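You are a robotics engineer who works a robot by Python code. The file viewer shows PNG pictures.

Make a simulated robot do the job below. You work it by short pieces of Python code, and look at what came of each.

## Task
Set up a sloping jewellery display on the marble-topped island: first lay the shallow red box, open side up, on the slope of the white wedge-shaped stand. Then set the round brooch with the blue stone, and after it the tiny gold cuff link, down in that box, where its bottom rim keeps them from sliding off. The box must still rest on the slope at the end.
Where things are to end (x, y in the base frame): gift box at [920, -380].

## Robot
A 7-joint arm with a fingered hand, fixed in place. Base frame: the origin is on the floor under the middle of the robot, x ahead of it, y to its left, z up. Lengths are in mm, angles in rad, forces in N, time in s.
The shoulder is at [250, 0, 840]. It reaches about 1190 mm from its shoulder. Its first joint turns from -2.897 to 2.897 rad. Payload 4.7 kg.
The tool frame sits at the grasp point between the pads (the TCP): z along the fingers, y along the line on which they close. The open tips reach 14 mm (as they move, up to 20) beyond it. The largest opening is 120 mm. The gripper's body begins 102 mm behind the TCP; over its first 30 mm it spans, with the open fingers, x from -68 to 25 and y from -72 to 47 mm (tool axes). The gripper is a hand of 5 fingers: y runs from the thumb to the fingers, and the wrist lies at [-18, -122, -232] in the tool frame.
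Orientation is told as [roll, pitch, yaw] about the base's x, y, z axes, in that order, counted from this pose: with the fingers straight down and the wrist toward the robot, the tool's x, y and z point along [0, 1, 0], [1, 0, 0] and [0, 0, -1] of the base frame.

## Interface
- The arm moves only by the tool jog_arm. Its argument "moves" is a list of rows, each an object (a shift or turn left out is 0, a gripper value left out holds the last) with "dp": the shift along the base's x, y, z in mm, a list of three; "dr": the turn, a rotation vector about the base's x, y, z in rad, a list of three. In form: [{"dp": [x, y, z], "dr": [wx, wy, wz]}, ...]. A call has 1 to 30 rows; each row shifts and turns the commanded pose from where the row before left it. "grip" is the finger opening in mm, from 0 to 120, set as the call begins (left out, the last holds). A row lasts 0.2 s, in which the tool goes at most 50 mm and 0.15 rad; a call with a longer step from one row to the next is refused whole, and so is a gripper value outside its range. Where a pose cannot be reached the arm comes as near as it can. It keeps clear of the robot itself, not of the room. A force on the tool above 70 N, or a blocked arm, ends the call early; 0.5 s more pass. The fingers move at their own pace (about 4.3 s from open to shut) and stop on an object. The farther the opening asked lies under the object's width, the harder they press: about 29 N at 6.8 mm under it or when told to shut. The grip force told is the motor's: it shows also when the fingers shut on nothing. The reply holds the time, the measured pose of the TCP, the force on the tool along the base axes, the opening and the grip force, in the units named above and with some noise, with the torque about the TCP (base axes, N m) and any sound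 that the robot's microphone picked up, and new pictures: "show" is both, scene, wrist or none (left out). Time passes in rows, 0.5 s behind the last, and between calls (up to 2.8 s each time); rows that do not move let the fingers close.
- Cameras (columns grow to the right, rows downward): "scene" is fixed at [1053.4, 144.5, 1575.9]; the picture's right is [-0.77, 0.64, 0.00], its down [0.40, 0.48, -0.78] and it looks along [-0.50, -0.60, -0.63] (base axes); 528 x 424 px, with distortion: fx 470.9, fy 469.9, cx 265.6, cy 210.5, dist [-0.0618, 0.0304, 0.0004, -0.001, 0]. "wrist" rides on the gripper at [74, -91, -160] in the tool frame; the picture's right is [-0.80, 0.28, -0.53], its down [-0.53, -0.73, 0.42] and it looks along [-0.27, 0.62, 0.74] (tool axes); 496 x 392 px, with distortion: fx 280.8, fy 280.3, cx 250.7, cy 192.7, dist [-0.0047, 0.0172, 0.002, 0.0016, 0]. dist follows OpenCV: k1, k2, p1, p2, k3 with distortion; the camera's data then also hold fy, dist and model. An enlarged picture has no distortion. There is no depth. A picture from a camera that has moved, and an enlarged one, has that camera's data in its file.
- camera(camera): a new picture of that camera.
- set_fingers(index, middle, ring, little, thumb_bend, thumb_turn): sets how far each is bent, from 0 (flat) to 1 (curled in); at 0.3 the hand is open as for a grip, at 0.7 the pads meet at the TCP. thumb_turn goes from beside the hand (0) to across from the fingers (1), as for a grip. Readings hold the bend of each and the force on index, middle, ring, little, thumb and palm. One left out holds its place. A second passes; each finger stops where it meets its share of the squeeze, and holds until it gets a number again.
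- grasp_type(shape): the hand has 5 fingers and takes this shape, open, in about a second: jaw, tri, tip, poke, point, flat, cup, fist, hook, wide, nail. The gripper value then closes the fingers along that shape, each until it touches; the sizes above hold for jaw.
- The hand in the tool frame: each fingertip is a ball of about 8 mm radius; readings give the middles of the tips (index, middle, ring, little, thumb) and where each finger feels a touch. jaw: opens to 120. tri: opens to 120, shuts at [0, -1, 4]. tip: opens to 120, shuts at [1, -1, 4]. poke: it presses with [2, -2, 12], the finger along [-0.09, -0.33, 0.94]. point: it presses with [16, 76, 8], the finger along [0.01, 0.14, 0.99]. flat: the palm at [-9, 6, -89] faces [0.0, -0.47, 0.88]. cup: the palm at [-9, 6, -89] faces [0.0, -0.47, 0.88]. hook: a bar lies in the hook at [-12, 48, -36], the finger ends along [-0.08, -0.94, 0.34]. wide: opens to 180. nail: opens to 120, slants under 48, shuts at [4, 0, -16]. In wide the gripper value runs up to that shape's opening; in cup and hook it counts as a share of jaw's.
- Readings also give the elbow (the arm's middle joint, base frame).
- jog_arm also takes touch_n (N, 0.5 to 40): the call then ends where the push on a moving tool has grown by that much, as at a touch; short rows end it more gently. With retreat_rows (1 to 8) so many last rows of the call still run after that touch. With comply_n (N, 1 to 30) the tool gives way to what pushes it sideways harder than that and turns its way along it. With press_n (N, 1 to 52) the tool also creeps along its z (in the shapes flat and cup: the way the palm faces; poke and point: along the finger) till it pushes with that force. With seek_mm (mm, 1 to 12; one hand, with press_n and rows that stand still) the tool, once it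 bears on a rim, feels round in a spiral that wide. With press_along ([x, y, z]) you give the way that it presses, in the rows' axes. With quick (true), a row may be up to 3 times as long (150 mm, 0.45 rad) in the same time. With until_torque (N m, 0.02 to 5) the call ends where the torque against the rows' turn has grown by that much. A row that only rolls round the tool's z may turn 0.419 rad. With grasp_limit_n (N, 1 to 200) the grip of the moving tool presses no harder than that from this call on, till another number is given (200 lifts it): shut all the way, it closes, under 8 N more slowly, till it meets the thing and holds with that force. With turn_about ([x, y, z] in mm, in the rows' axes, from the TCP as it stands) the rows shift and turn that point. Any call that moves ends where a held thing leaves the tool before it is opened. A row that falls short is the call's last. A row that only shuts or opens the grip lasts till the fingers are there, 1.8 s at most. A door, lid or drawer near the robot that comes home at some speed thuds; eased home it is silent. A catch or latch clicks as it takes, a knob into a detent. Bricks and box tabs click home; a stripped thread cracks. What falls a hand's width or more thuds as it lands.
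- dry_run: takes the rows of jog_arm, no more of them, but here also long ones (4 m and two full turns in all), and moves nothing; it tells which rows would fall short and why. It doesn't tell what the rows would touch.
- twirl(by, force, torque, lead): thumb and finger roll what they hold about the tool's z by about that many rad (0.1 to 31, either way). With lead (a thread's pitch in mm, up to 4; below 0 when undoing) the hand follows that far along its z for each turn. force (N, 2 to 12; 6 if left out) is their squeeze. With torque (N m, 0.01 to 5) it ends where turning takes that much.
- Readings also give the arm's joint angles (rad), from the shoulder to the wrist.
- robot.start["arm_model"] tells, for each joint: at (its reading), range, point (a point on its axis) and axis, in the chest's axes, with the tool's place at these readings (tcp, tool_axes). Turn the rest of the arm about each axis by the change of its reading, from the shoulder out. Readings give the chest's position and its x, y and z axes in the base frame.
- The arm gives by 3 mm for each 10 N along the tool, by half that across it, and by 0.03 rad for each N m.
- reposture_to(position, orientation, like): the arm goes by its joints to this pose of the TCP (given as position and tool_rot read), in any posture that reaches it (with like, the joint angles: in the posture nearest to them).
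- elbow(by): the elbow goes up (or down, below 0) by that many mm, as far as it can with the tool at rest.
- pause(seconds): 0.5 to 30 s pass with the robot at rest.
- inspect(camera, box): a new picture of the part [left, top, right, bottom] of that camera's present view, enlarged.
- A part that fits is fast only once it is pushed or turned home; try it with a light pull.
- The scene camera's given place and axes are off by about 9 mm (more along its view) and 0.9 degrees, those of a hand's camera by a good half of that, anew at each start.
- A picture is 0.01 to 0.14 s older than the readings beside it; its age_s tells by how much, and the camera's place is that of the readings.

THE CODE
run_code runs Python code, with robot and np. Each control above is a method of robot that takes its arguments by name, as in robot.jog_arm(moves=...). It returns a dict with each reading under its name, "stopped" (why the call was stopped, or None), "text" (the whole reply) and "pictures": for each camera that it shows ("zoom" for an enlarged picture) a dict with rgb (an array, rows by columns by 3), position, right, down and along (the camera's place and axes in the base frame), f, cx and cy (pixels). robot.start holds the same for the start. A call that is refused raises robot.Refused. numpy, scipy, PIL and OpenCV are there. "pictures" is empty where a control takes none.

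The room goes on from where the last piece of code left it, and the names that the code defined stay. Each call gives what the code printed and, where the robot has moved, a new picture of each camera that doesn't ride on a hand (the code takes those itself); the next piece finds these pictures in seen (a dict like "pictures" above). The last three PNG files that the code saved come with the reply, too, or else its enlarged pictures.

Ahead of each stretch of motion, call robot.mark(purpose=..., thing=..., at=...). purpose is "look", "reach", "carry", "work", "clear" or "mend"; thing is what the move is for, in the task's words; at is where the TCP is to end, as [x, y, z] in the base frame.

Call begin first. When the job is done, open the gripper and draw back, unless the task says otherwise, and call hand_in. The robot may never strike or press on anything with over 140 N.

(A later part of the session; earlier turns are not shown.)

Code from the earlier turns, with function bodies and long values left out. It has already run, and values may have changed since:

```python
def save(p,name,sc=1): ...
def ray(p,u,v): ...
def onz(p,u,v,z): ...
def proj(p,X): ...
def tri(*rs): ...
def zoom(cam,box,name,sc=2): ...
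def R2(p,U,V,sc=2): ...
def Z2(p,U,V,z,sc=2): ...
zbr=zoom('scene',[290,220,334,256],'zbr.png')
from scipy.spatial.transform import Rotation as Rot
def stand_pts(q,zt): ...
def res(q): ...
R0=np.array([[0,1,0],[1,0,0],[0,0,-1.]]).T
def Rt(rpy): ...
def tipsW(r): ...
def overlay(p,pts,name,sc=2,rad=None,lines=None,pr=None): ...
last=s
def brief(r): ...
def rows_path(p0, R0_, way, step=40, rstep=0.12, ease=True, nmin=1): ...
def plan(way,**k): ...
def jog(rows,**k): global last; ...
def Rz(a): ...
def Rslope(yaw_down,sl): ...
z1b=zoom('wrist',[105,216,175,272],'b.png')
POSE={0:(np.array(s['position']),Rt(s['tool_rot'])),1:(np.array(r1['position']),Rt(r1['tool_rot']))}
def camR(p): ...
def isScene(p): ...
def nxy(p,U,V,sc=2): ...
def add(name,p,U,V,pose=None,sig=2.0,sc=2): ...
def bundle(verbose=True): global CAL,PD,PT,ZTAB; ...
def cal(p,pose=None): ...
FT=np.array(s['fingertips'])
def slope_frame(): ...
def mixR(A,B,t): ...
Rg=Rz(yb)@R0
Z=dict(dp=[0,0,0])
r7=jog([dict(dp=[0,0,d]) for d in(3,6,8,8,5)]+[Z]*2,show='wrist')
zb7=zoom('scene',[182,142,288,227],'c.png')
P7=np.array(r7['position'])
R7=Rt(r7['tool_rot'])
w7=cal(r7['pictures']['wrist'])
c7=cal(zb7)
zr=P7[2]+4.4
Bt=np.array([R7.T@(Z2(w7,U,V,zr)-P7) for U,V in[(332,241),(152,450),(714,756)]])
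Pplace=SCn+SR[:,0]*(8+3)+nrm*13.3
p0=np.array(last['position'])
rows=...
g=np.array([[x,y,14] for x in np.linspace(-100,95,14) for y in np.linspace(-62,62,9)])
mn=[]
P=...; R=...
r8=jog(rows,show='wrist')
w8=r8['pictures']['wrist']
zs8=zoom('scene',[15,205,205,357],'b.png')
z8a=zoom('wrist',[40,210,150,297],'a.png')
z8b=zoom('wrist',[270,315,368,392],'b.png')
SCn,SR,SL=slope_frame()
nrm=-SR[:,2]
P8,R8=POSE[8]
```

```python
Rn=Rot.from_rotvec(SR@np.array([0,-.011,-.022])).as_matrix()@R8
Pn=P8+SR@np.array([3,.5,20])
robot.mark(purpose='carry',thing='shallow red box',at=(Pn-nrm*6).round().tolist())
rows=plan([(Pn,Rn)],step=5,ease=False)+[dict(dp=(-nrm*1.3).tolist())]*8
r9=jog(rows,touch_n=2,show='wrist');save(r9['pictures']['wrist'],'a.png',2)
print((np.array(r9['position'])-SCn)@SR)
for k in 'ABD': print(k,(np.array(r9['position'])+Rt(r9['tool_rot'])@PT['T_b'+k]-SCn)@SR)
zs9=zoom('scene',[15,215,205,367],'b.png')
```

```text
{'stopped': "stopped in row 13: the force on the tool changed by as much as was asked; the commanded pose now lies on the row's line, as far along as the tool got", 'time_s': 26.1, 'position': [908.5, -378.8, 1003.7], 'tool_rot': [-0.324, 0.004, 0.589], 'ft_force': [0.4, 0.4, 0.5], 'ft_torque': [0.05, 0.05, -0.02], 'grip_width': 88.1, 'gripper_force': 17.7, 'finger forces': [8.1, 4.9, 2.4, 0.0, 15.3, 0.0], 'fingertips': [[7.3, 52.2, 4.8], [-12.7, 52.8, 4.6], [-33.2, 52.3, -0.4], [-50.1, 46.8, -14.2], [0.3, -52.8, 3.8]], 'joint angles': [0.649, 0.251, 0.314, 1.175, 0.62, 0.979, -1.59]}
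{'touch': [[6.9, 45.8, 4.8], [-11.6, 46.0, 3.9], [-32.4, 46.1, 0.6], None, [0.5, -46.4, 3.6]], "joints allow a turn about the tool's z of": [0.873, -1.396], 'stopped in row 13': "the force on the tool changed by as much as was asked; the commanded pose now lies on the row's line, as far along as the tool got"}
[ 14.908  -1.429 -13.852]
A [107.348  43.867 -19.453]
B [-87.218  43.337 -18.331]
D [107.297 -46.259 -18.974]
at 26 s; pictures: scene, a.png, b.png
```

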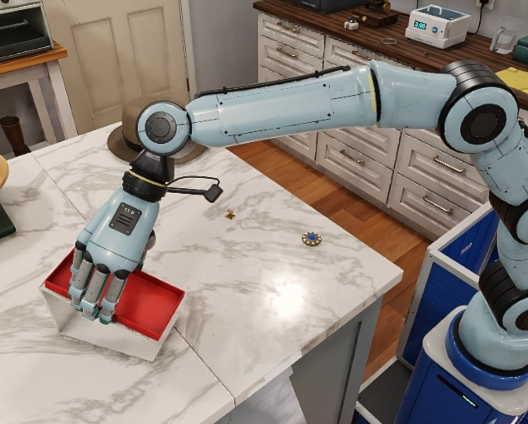

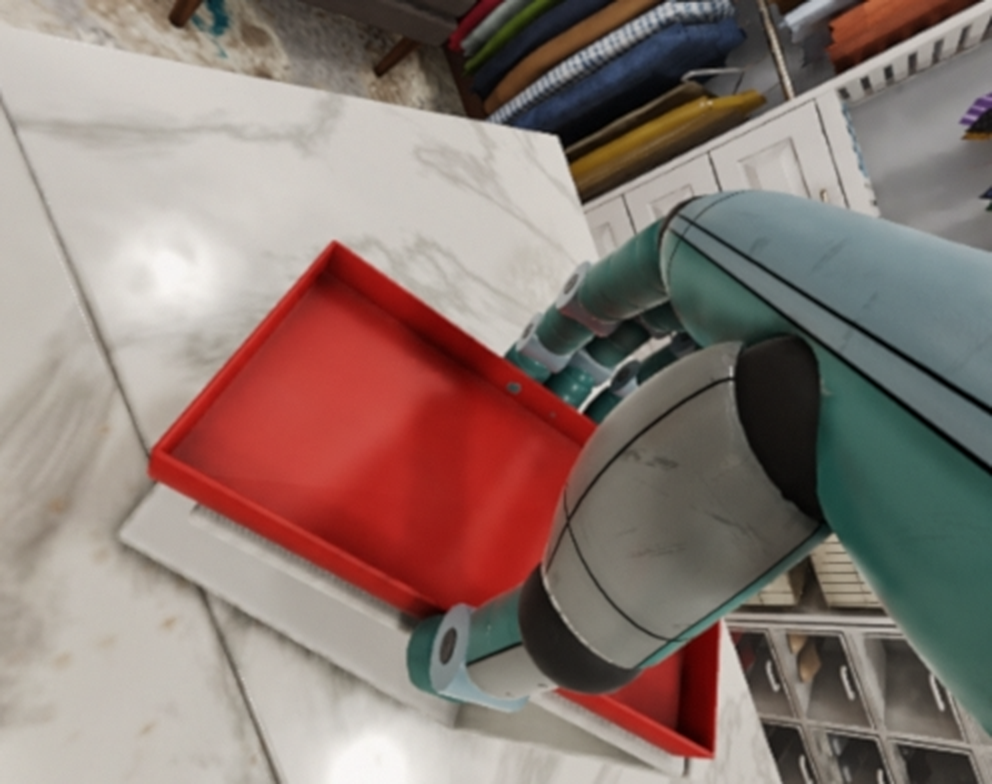

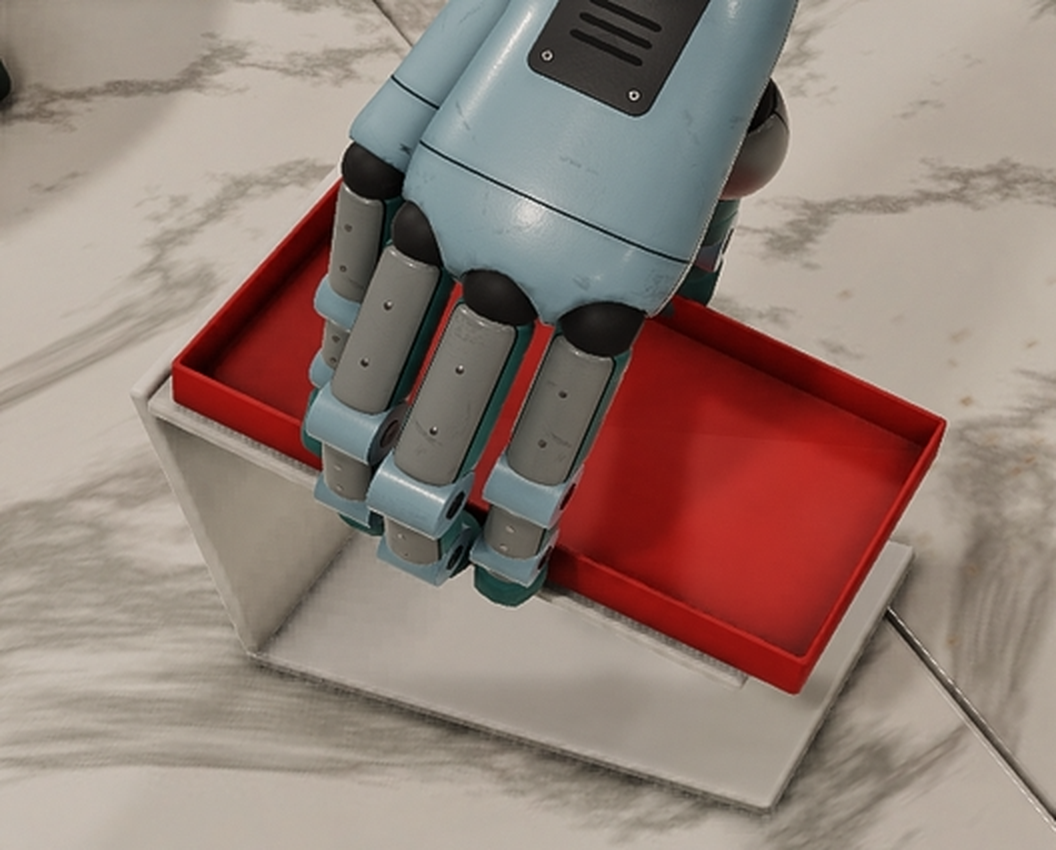

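```python
robot.mark(purpose='clear',thing='shallow red box',at=(np.array(last['position'])+nrm*45).round().tolist())
r10=jog([Z]*2,grip=108,show='wrist');save(r10['pictures']['wrist'],'a.png',2)
zs10=zoom('scene',[15,215,205,367],'b.png')
```

```text
{'stopped': None, 'time_s': 27.6, 'position': [908.6, -378.8, 1003.4], 'tool_rot': [-0.326, 0.002, 0.589], 'ft_force': [-0.3, -0.5, 0.0], 'ft_torque': [0.01, -0.02, 0.02], 'grip_width': 107.9, 'gripper_force': 0.0, 'finger forces': [0.1, 0.1, 0.0, 0.0, 0.1, 0.0], 'fingertips': [[6.9, 62.0, 4.9], [-12.9, 62.6, 4.2], [-32.9, 63.5, 0.4], [-50.9, 62.5, -20.0], [-0.5, -63.2, 4.2]], 'joint angles': [0.649, 0.251, 0.314, 1.175, 0.623, 0.977, -1.592]}
{'mean force': [0.1, 0.09, 0.29], "joints allow a turn about the tool's z of": [0.873, -1.396]}
at 28 s; pictures: scene, a.png, b.png
```

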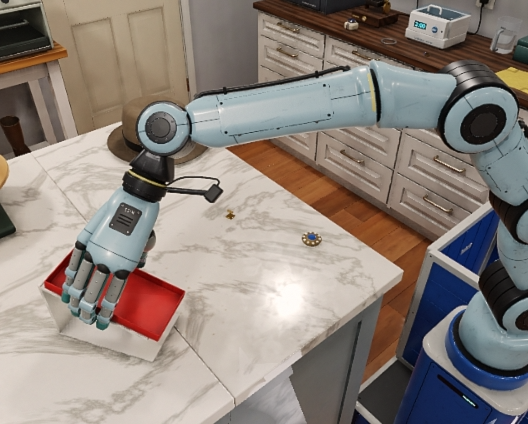

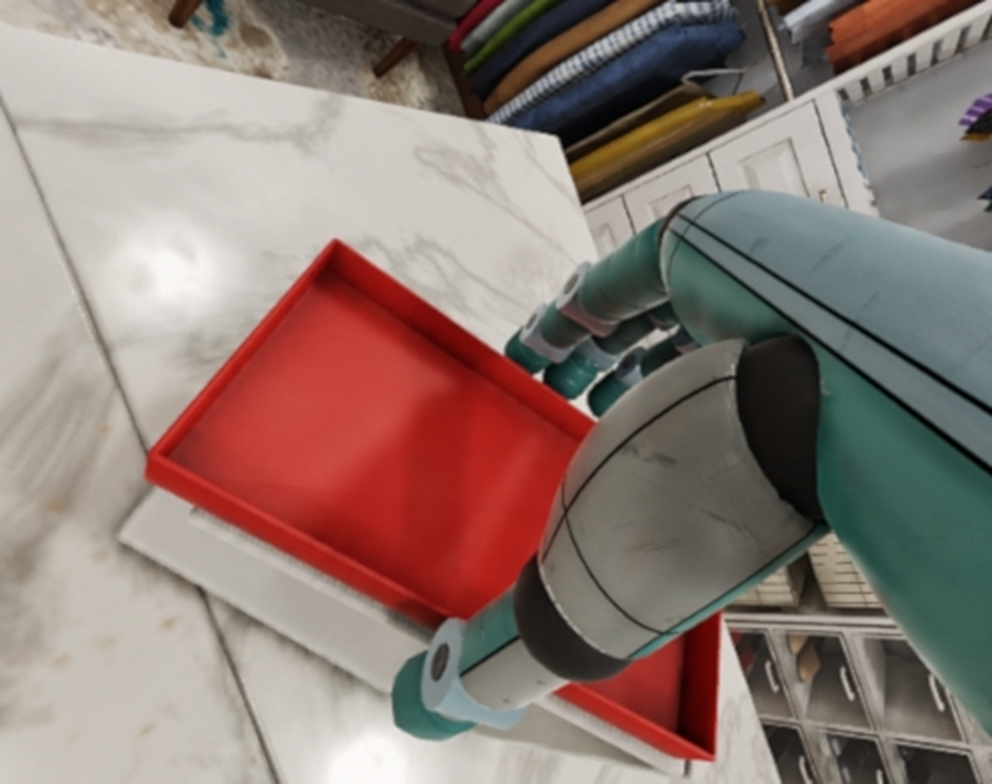

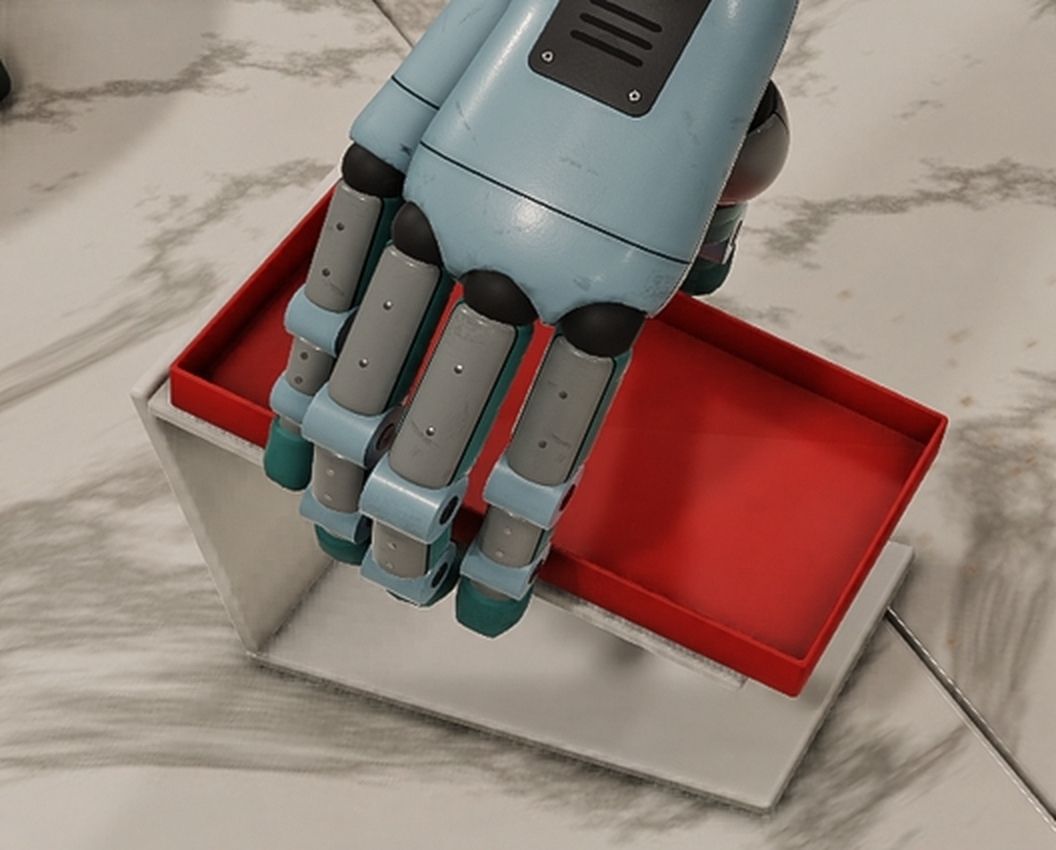

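```python
ca,cb_=cal(zbr),cal(z1b,1)
pa=[(280,425),(287,388),(310,352),(440,289),(545,286),(700,345),(745,402),(757,448),(752,490),(722,538),(680,571),(600,598),(520,604),(440,594),(370,566),(310,512)]
pb=[(500,153),(432,160),(368,184),(315,222),(272,275),(246,332),(620,185),(710,262),(750,380),(740,440),(690,545),(570,615),(500,628)]
def circ(P):
    P=np.array(P)[:,:2];A=np.c_[2*P,np.ones(len(P))];x=np.linalg.lstsq(A,(P**2).sum(1),rcond=None)[0];return x[:2],np.sqrt(x[2]+x[:2]@x[:2])
for z in(903,905,906,907,908,909): print(z,circ([Z2(ca,U,V,z) for U,V in pa]),circ([Z2(cb_,U,V,z) for U,V in pb]))
print(PT['stone'],(proj(ca,[525,-325,906])-proj(ca,[525,-325,905]))*2)
zbr2=zoom('scene',[296,227,328,253],'a.png')
```

```text
903 (array([ 512.315, -344.826]), np.float64(21.175463749585642)) (array([ 515.146, -342.995]), np.float64(21.05131745595802))
905 (array([ 513.95 , -343.343]), np.float64(21.111565524537323)) (array([ 514.401, -342.912]), np.float64(20.928531569915364))
906 (array([ 514.768, -342.601]), np.float64(21.079616412013184)) (array([ 514.029, -342.871]), np.float64(20.867138626894196))
907 (array([ 515.585, -341.859]), np.float64(21.04766729949137)) (array([ 513.657, -342.83 ]), np.float64(20.805745683873138))
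908 (array([ 516.403, -341.117]), np.float64(21.01571818696496)) (array([ 513.284, -342.789]), np.float64(20.744352740842366))
909 (array([ 517.22 , -340.375]), np.float64(20.98376907444226)) (array([ 512.912, -342.748]), np.float64(20.682959797832755))
[ 514.202 -342.942  913.456] [ 0.807 -8.409]
at 28 s; pictures: a.png
```

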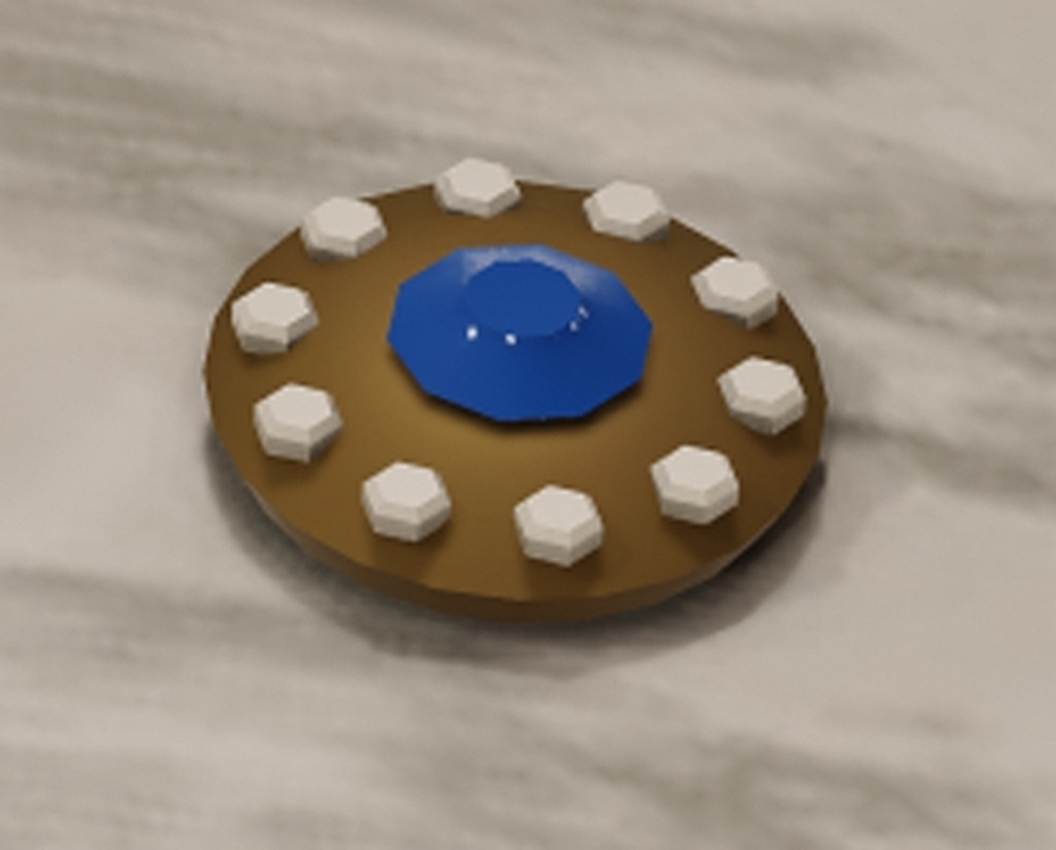

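```python
BR=np.array([514.3,-342.9,901.3])
p0=np.array(last['position']);Rc=Rt(last['tool_rot']);Rb=Rz(0.3)@R0
print(robot.dry_run(moves=[dict(dp=(BR+[0,0,10]-p0).tolist(),dr=Rot.from_matrix(Rb@Rc.T).as_rotvec().tolist())])['text'])
r=jog(plan([(p0+nrm*32,Rc),(p0+nrm*62+[-25,0,0],mixR(Rc,Rb,.1))],step=22))
last=robot.grasp_type(shape='nail');brief(last)
robot.mark(purpose='reach',thing='round brooch with the blue stone',at=[514,-343,905])
r11=jog(plan([([720,-352,1050],mixR(Rc,Rb,.6)),([540,-344,980],Rb),(BR+[0,0,45],Rb)],step=36),grip=50,show='wrist');save(r11['pictures']['wrist'],'a.png',2)
z11=zoom('scene',[255,165,375,261],'b.png');overlay(cal(z11),tipsW(r11),'b.png',rad=8)
zs11=zoom('scene',[15,215,205,367],'c.png')
```

```text
every row is in reach
fingertips at the last pose, as now bent (base frame): [[572.0, -317.0, 906.0], [578.0, -337.0, 907.0], [585.0, -355.0, 911.0], [589.0, -373.0, 931.0], [455.0, -361.0, 907.0]]
{'stopped': None, 'time_s': 29.3, 'position': [876.0, -361.2, 1061.7], 'tool_rot': [-0.294, -0.008, 0.562], 'ft_force': [0.2, 0.2, -0.1], 'ft_torque': [0.03, -0.01, -0.01], 'grip_width': 107.7, 'gripper_force': 0.1, 'finger forces': [0.1, 0.0, 0.0, 0.0, 0.1, 0.0], 'fingertips': [[6.9, 62.0, 4.9], [-12.9, 62.6, 4.2], [-32.9, 63.5, 0.4], [-51.0, 63.2, -19.9], [-0.5, -63.2, 4.2]], 'joint angles': [0.665, 0.185, 0.276, 1.187, 0.599, 1.07, -1.504]}
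{"joints allow a turn about the tool's z of": [0.873, -1.222]}
{'stopped': None, 'time_s': 30.2, 'position': [876.0, -361.2, 1061.9], 'tool_rot': [-0.294, -0.008, 0.562], 'ft_force': [-0.3, 0.1, 0.2], 'ft_torque': [0.04, -0.05, 0.02], 'grip_width': 113.1, 'gripper_force': 0.1, 'finger forces': [0.0, 0.1, 0.0, 0.1, 0.0, 0.0], 'fingertips': [[-0.5, 65.2, 3.6], [-10.6, -3.8, -52.9], [-30.1, -8.9, -59.9], [-43.3, -10.6, -64.9], [0.0, -69.4, 2.5]], 'joint angles': [0.665, 0.185, 0.276, 1.187, 0.599, 1.07, -1.503]}
{'stopped': None, 'time_s': 33.6, 'position': [511.5, -343.3, 945.0], 'tool_rot': [-0.001, 0.0, 0.304], 'ft_force': [-0.6, 0.3, 0.5], 'ft_torque': [0.01, 0.0, 0.01], 'grip_width': 50.2, 'gripper_force': 0.0, 'finger forces': [0.1, 0.0, 0.0, 0.1, 0.0, 0.0], 'fingertips': [[0.5, 33.0, -13.4], [-11.2, -4.2, -56.7], [-29.5, -9.3, -65.8], [-43.2, -9.5, -72.7], [0.8, -33.8, -13.6]], 'joint angles': [1.211, -0.302, 0.471, 1.799, 0.693, 1.225, -1.777]}
{"joints allow a turn about the tool's z of": [1.047, -1.745]}
at 34 s; pictures: scene, a.png, b.png, c.png
```

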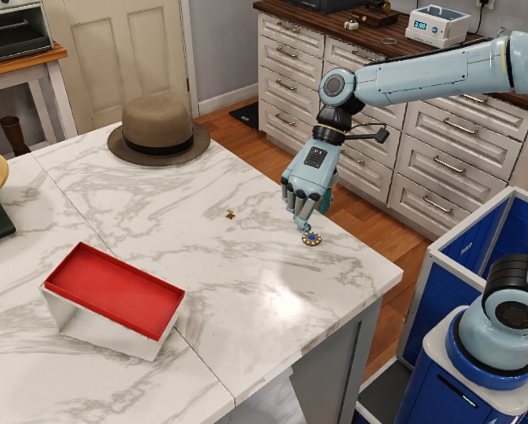

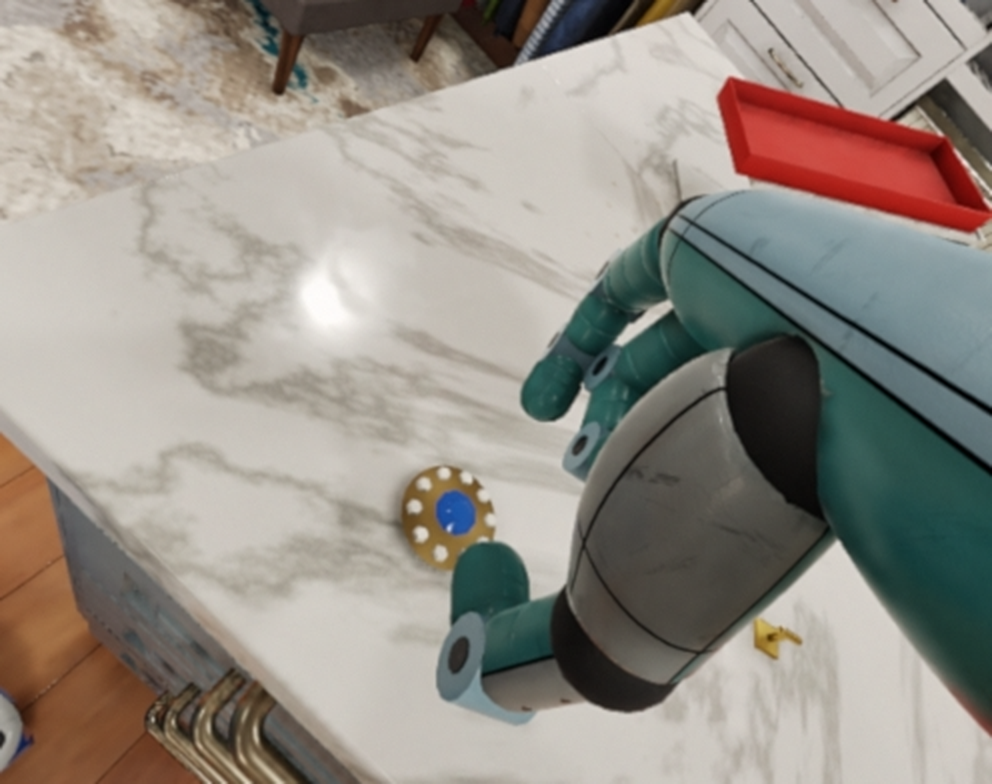

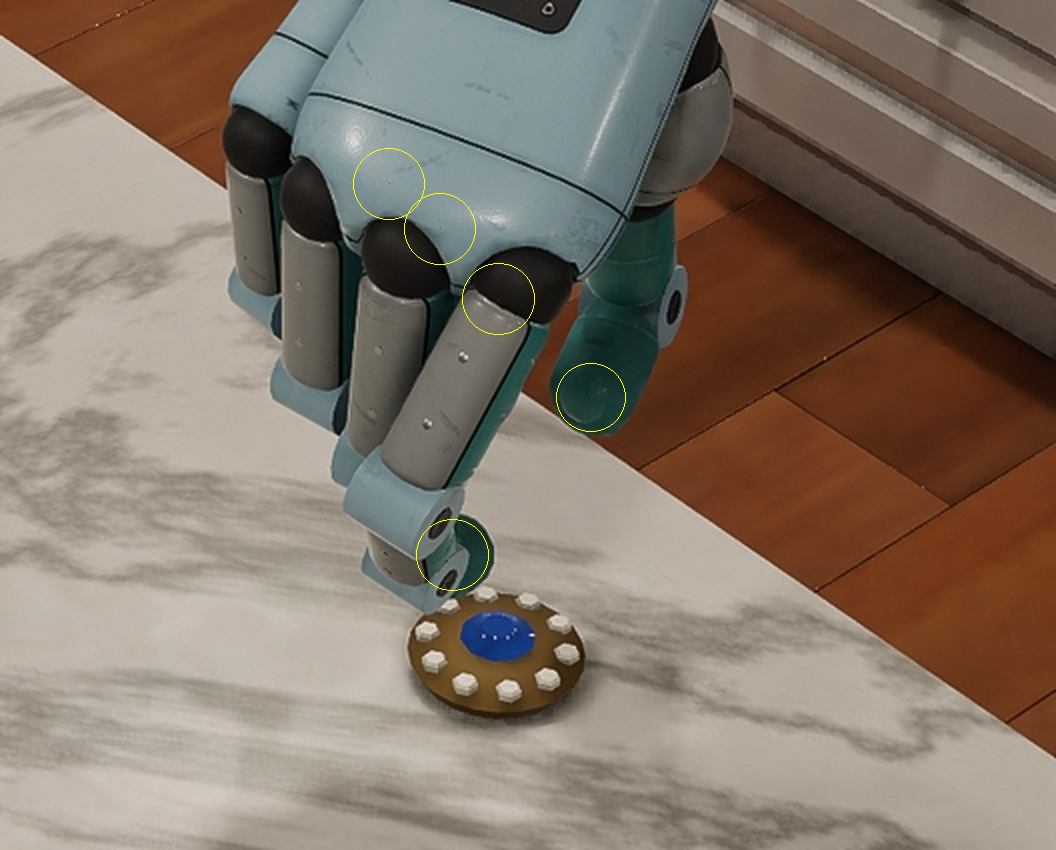

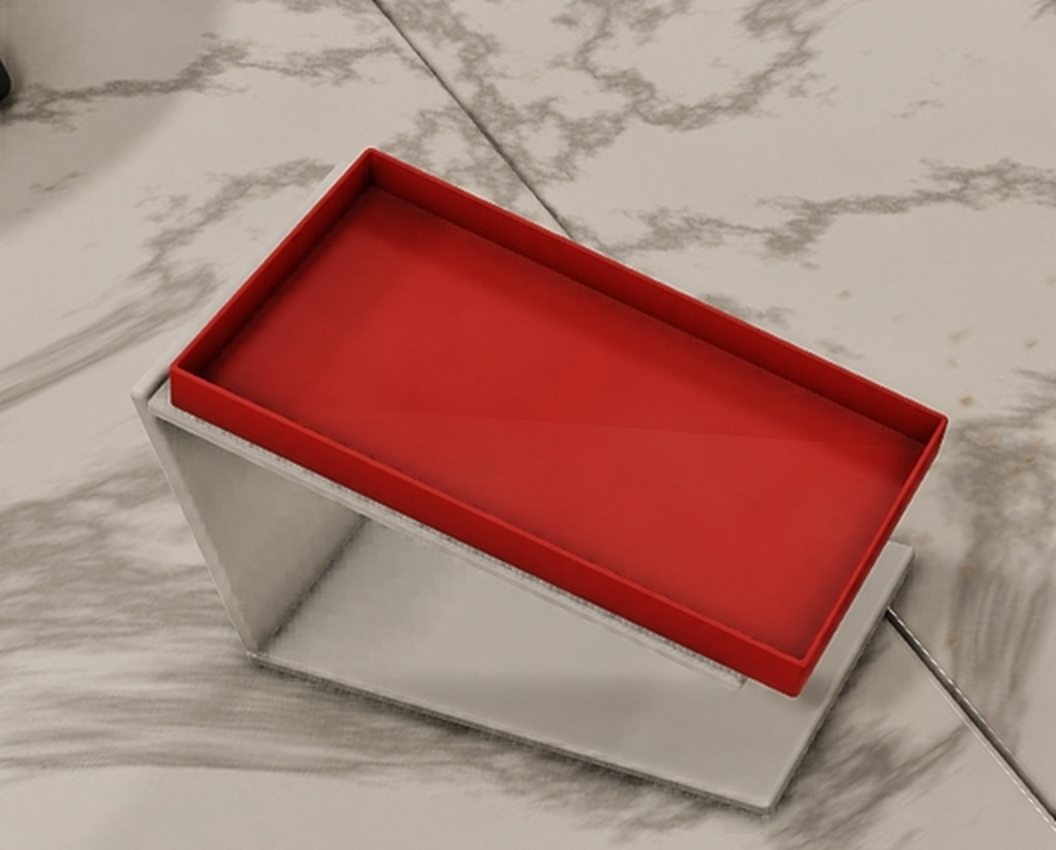

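```python
P11=np.array(r11['position']);R11=Rt(r11['tool_rot']);POSE[11]=(P11,R11);w11=r11['pictures']['wrist']
for n,a,b in[('thumb IP',(459,654),(674,305)),('idx DIP',(553,341),(449,582)),('idx PIP',(603,270),(440,523))]:
    X,m=tri(R2(cal(w11),*a),R2(cal(z11),*b));print(n,R11.T@(X-P11),m)
def onslope(p,U,V,h):
    o,d=R2(p,U,V);t=((SCn+nrm*h-o)@nrm)/(d@nrm);return (o+t*d-SCn)@SR
BS=np.array([onslope(cal(zs11),U,V,18) for U,V in[(805,661),(169,368),(371,147),(948,417)]]);print(BS,BS.mean(0),SCn+SR@(BS.mean(0)*[1,1,.5]))
z11w=zoom('wrist',[170,150,330,370],'a.png')
z11b=zoom('wrist',[185,222,265,286],'b.png')
z11x=zoom('wrist',[350,20,496,135],'c.png')
```

```text
thumb IP [  8.455 -59.241 -27.556] [np.float64(0.19313093110160623), np.float64(0.1931309311014948)]
idx DIP [  9.147  51.609 -23.35 ] [np.float64(0.005320354338046624), np.float64(0.00532035433798857)]
idx PIP [ 12.234  64.718 -51.268] [np.float64(0.022012795828561606), np.float64(0.022012795828660683)]
[[106.052  44.875 -18.   ]
 [-86.534  47.173 -18.   ]
 [-86.394 -46.489 -18.   ]
 [106.284 -47.125 -18.   ]] [  9.852  -0.391 -18.   ] [ 912.791 -383.544 1000.656]
at 34 s; pictures: a.png, b.png, c.png
```

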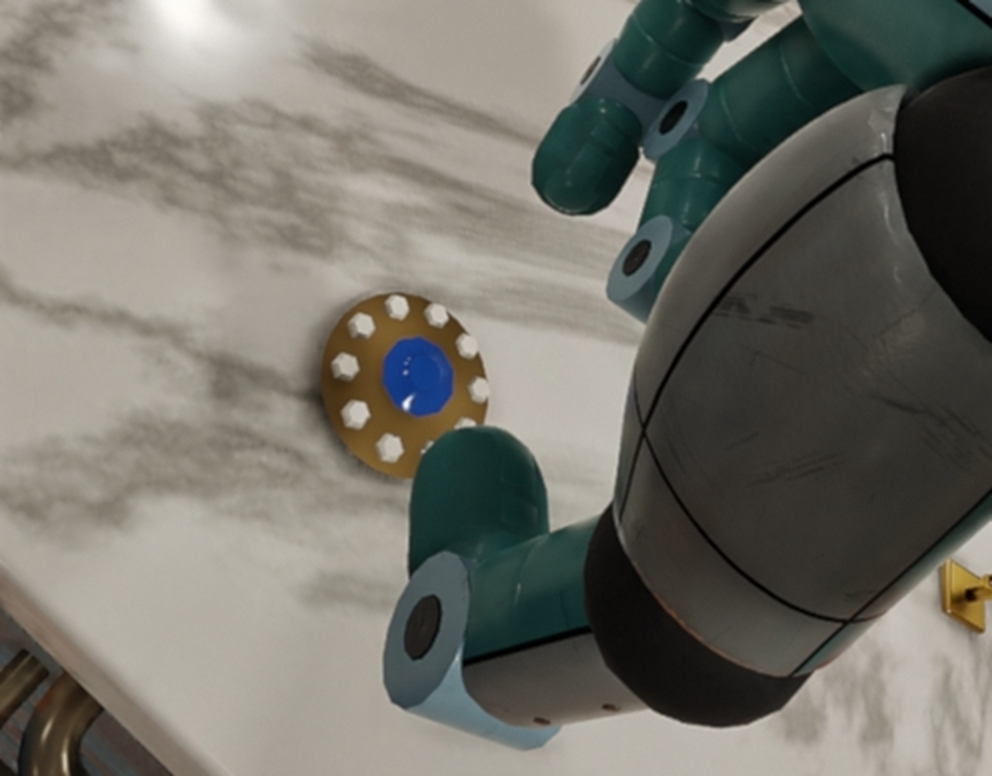

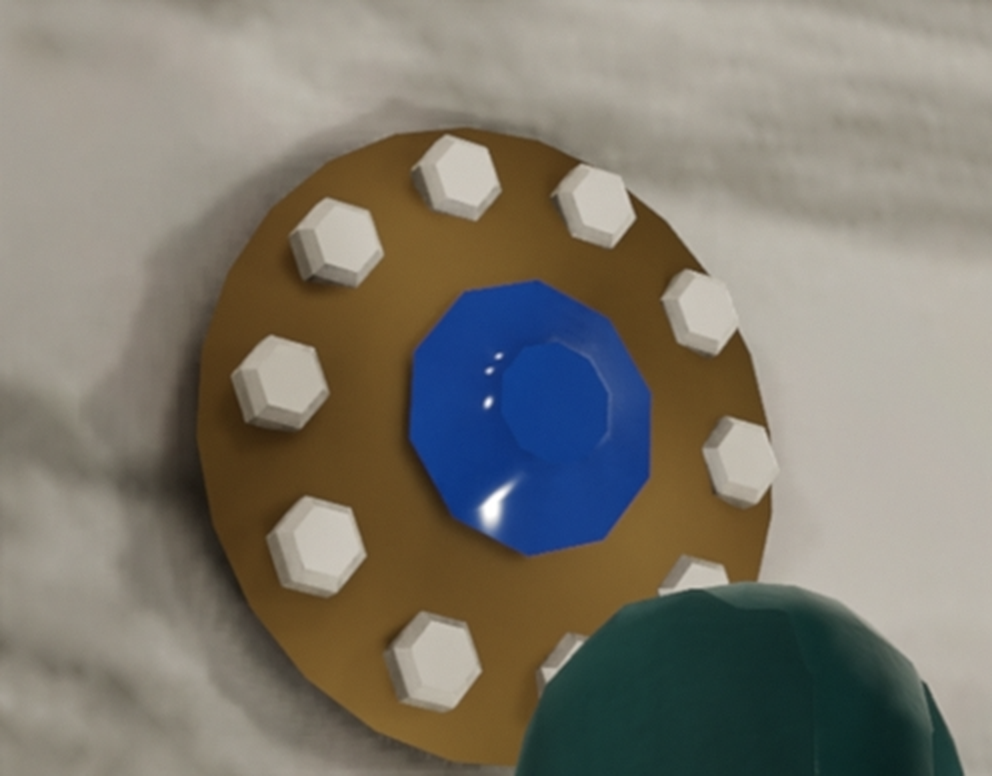

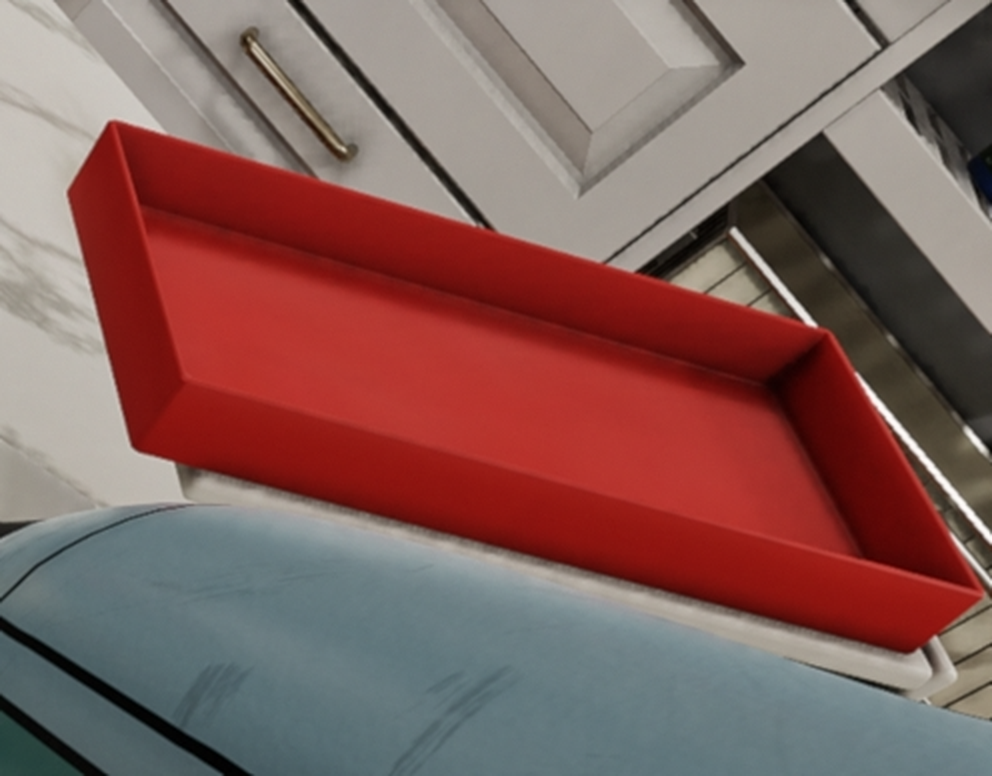

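```python
add('stone',z11b,556,402,11,sig=3)
for n,a,b in[('sA',(805,661),(112,120)),('sB',(169,368),(830,329)),('sC',(371,147),(984,596)),('sD',(948,417),(183,379))]:
    add(n,zs11,*a);add(n,z11x,*b,11,sig=3)
e=bundle(False);print(PT['stone'],PT['cuffbar'])
SCn,SR,SL=slope_frame();nrm=-SR[:,2]
for k in 'ABCD': print(k,(PT['s'+k]-SCn)@SR)
print(Z2(cal(z11b),556,402,913.4))
yawP=np.arctan2(-SR[1,0],-SR[0,0]);RP=Rz(yawP)@R0;print(yawP)
T=SCn+SR@[78,18,-10]
p0=np.array(last['position']);Rc=Rt(last['tool_rot'])
d=robot.dry_run(moves=plan([(p0+[40,0,20],mixR(Rc,RP,.1)),(T+[-120,0,70],mixR(Rc,RP,.8)),(T+[0,0,40],RP),(T,RP)],step=30));print(d)
```

```text
cost 24.893309467001803 n 88 {'scene': array([ 1.053,  9.4  ,  4.528, -1.771,  2.059, -5.022]), 'wrist': array([ 0.92 ,  4.647,  3.748,  3.379, -1.239, -0.371])} [1.581 1.112 0.924 1.009 1.429 1.155 0.856 0.799 0.763 1.662 1.463 1.256] ZT 901.3863008651321 0.46675031686214974
{0: array([ 0.204, -0.232,  0.059,  0.809,  0.287,  0.474]), 1: array([ 0.035,  0.453, -0.198, -0.832, -0.264, -0.224]), 2: array([-0.313, -0.482, -0.171,  0.634, -0.535,  0.19 ]), 4: array([ 0.083,  0.38 ,  0.019, -0.681,  0.144, -0.922]), 7: array([ 0.189,  0.117,  0.026, -0.16 ,  0.25 ,  0.065]), 8: array([-0.174,  0.02 ,  0.358,  0.252, -0.267,  0.022]), 11: array([ 0.003, -0.127, -0.047,  0.172,  0.314,  0.373])}
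[ 514.193 -343.034  913.453] [ 598.602 -511.736  916.534]
A [106.339  45.382 -18.776]
B [-86.48   47.235 -18.086]
C [-86.43  -46.621 -17.677]
D [106.518 -46.866 -18.226]
[ 514.059 -343.158  913.4  ]
-0.9983439331101603
{'stopped': None, 'text': 'every row is in reach\nfingertips at the last pose, as now bent (base frame): [[912.0, -347.0, 995.0], [882.0, -322.0, 1038.0], [863.0, -329.0, 1048.0], [852.0, -335.0, 1055.0], [876.0, -291.0, 996.0]]', 'every row is in reach': '', 'fingertips at the last pose, as now bent (base frame)': [[912.0, -347.0, 995.0], [882.0, -322.0, 1038.0], [863.0, -329.0, 1048.0], [852.0, -335.0, 1055.0], [876.0, -291.0, 996.0]], 'pictures': {}}
at 34 s; pictures: scene
```

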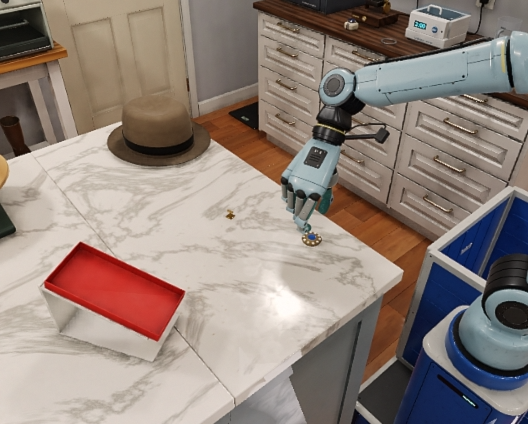

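```python
BR=np.array([514.1,-343.1,901.3])
tg=BR-Rb@[1.0,-.4,0]+[0,0,1]
robot.mark(purpose='reach',thing='round brooch with the blue stone',at=[514,-344,895])
r12=jog(plan([(tg,Rb)],step=13),grip=47,show='wrist');print(tipsW(r12)[[0,4]],tipsW(r12)[[0,4]].mean(0))
z12=zoom('wrist',[190,170,330,330],'a.png')
z12s=zoom('scene',[270,195,358,266],'b.png')
```

```text
{'stopped': None, 'time_s': 35.2, 'position': [516.5, -343.4, 903.4], 'tool_rot': [0.003, 0.001, 0.297], 'ft_force': [0.1, 0.3, 0.1], 'ft_torque': [-0.03, -0.01, -0.03], 'grip_width': 47.4, 'gripper_force': 0.1, 'finger forces': [0.0, 0.0, 0.0, 0.1, 0.0, 0.0], 'fingertips': [[1.1, 31.3, -14.7], [-11.2, -4.2, -56.7], [-29.3, -8.9, -66.3], [-43.3, -9.3, -73.6], [1.4, -32.5, -16.6]], 'joint angles': [1.201, -0.293, 0.518, 1.833, 0.717, 1.147, -1.824]}
{"joints allow a turn about the tool's z of": [1.047, -1.745]}
[[ 546.135 -333.226  918.072]
 [ 485.044 -351.615  920.037]] [ 515.589 -342.421  919.054]
at 35 s; pictures: scene, a.png, b.png
```

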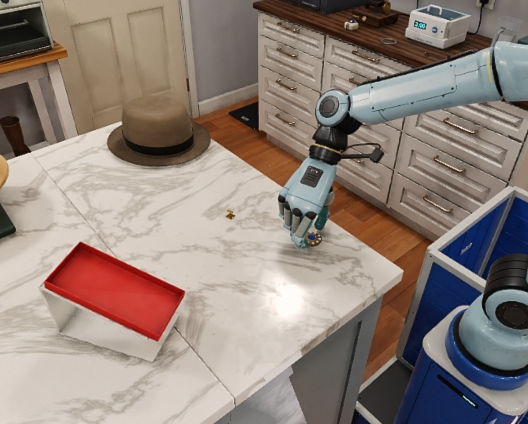

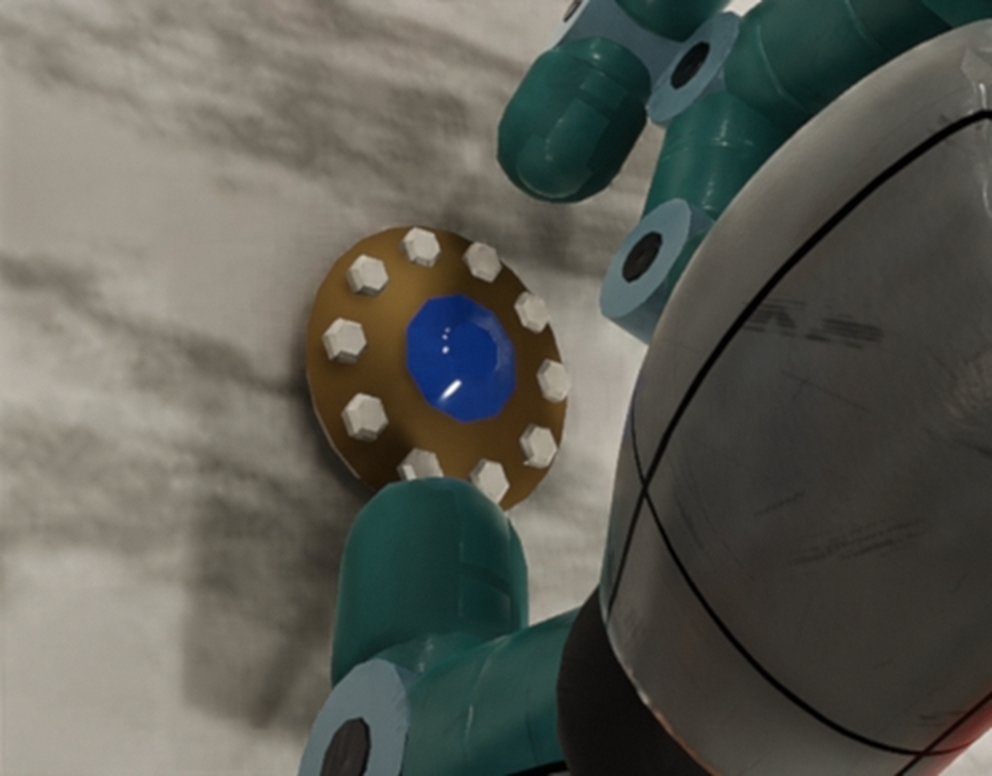

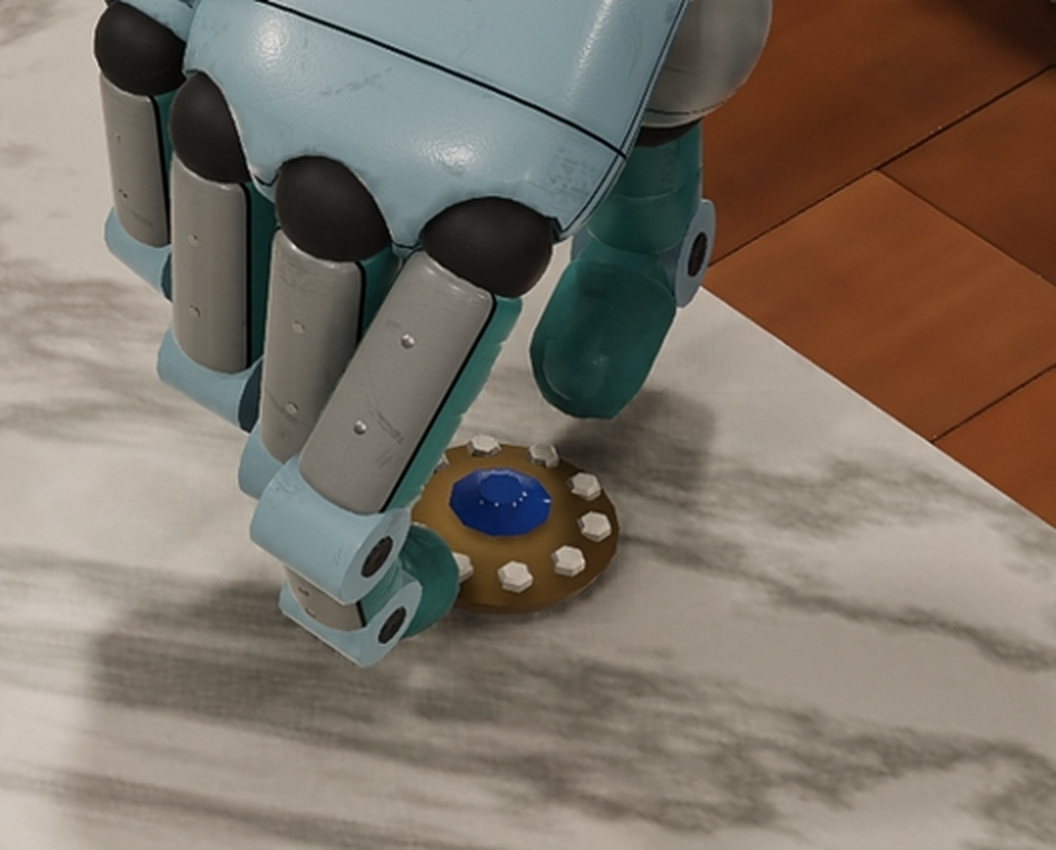

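```python
print(Z2(cal(z12),474,355,913.4))
r=jog([dict(dp=[-1.2,-.5,-3]),dict(dp=[-.6,-.3,-2])]);print(tipsW(r)[[0,4]].mean(0))
r13=jog([Z]*6,press_n=3,show='wrist');print(tipsW(r13)[[0,4]],tipsW(r13)[[0,4]].mean(0))
z13=zoom('wrist',[190,170,330,330],'a.png')
z13s=zoom('scene',[270,195,358,266],'b.png')
```

```text
[ 514.027 -344.483  913.4  ]
{'stopped': None, 'time_s': 36.1, 'position': [514.4, -347.9, 898.8], 'tool_rot': [0.003, 0.001, 0.297], 'ft_force': [0.2, 0.1, 0.2], 'ft_torque': [0.03, -0.01, -0.04], 'grip_width': 47.4, 'gripper_force': 0.0, 'finger forces': [0.0, 0.0, 0.0, 0.1, 0.0, 0.0], 'fingertips': [[1.1, 31.3, -14.7], [-11.2, -4.2, -56.7], [-29.3, -8.9, -66.3], [-43.3, -9.3, -73.6], [1.4, -32.5, -16.6]], 'joint angles': [1.204, -0.291, 0.525, 1.838, 0.721, 1.14, -1.836]}
{"joints allow a turn about the tool's z of": [1.047, -1.745]}
[ 513.489 -346.921  914.454]
{'stopped': None, 'time_s': 37.4, 'position': [514.2, -345.5, 893.2], 'tool_rot': [0.002, -0.001, 0.297], 'ft_force': [-0.4, 0.6, 3.5], 'ft_torque': [0.08, -0.05, 0.02], 'grip_width': 47.9, 'gripper_force': 0.2, 'finger forces': [3.3, 0.1, 0.0, 0.0, 0.0, 0.1], 'fingertips': [[2.2, 31.9, -15.0], [-11.2, -4.2, -56.7], [-29.3, -8.9, -66.3], [-43.3, -9.3, -73.6], [1.4, -32.5, -16.6]], 'joint angles': [1.206, -0.291, 0.531, 1.841, 0.726, 1.133, -1.845]}
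{'mean force': [0.05, -0.24, 0.36], 'touch': [[5.2, 27.8, -6.3], None, None, None, None], "joints allow a turn about the tool's z of": [1.047, -1.745]}
[[ 544.054 -334.094  908.236]
 [ 482.707 -353.709  909.77 ]] [ 513.38  -343.901  909.003]
at 37 s; pictures: scene, a.png, b.png
```

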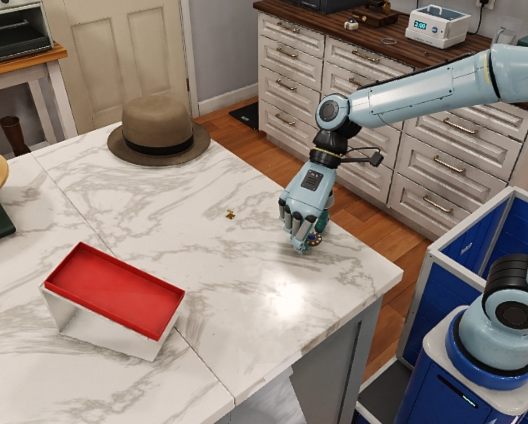

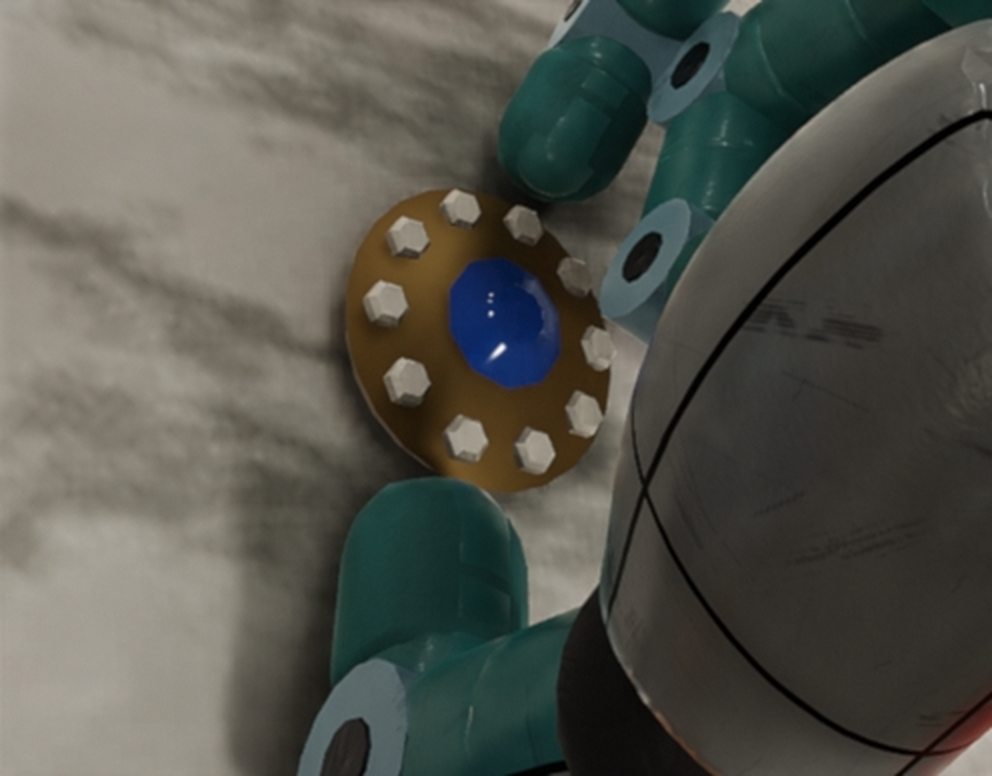

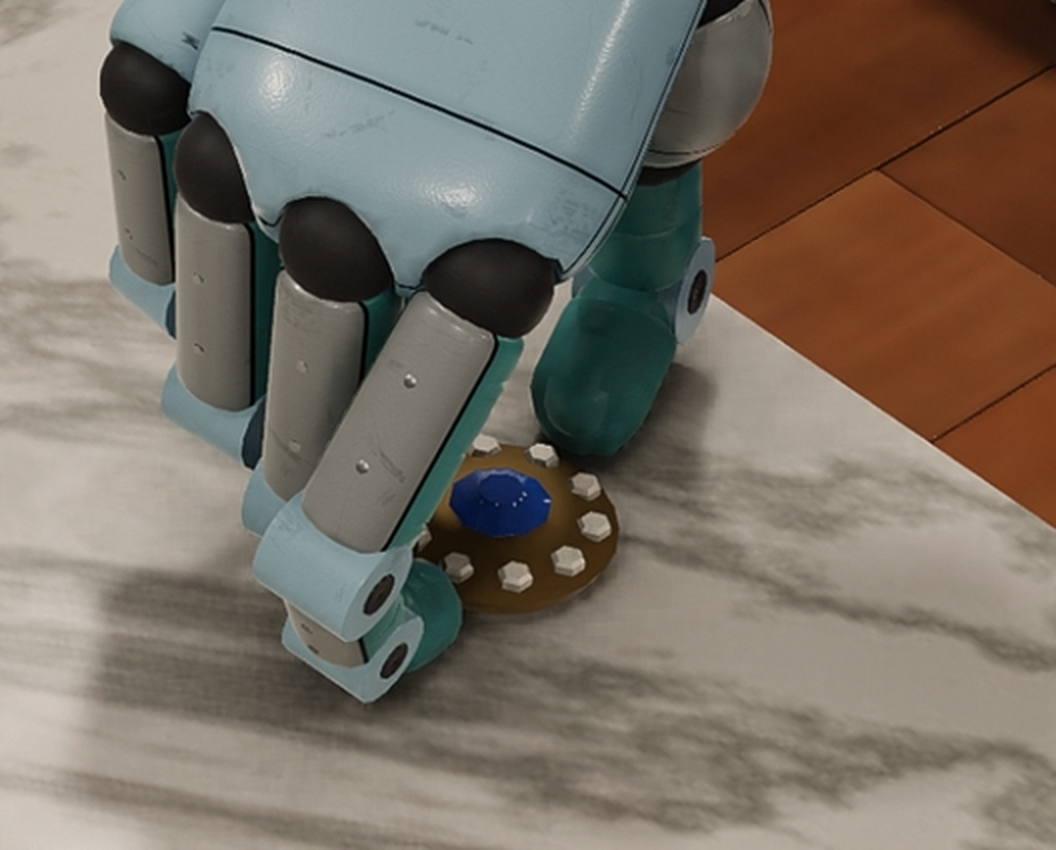

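```python
r14=jog([Z]*5,grip=0,grasp_limit_n=5,press_n=3,show='wrist')
z14=zoom('wrist',[190,170,330,330],'a.png')
z14s=zoom('scene',[270,195,358,266],'b.png')
```

```text
{'stopped': None, 'time_s': 39.7, 'position': [514.7, -345.7, 894.7], 'tool_rot': [0.002, 0.001, 0.297], 'ft_force': [-0.6, -0.2, 2.3], 'ft_torque': [0.04, 0.0, -0.01], 'grip_width': 35.1, 'gripper_force': 5.3, 'finger forces': [4.9, 0.0, 0.0, 0.0, 5.5, 0.0], 'fingertips': [[3.0, 24.2, -15.0], [-11.2, -3.3, -68.3], [-30.6, -5.7, -76.3], [-43.9, -7.4, -82.1], [2.0, -26.8, -17.4]], 'joint angles': [1.206, -0.291, 0.531, 1.84, 0.723, 1.133, -1.843]}
{'mean force': [-0.54, -0.13, 3.66], 'touch': [[1.2, 20.1, -9.6], None, None, None, [1.6, -20.5, -8.6]], "joints allow a turn about the tool's z of": [1.047, -1.745]}
at 40 s; pictures: scene, a.png, b.png
```

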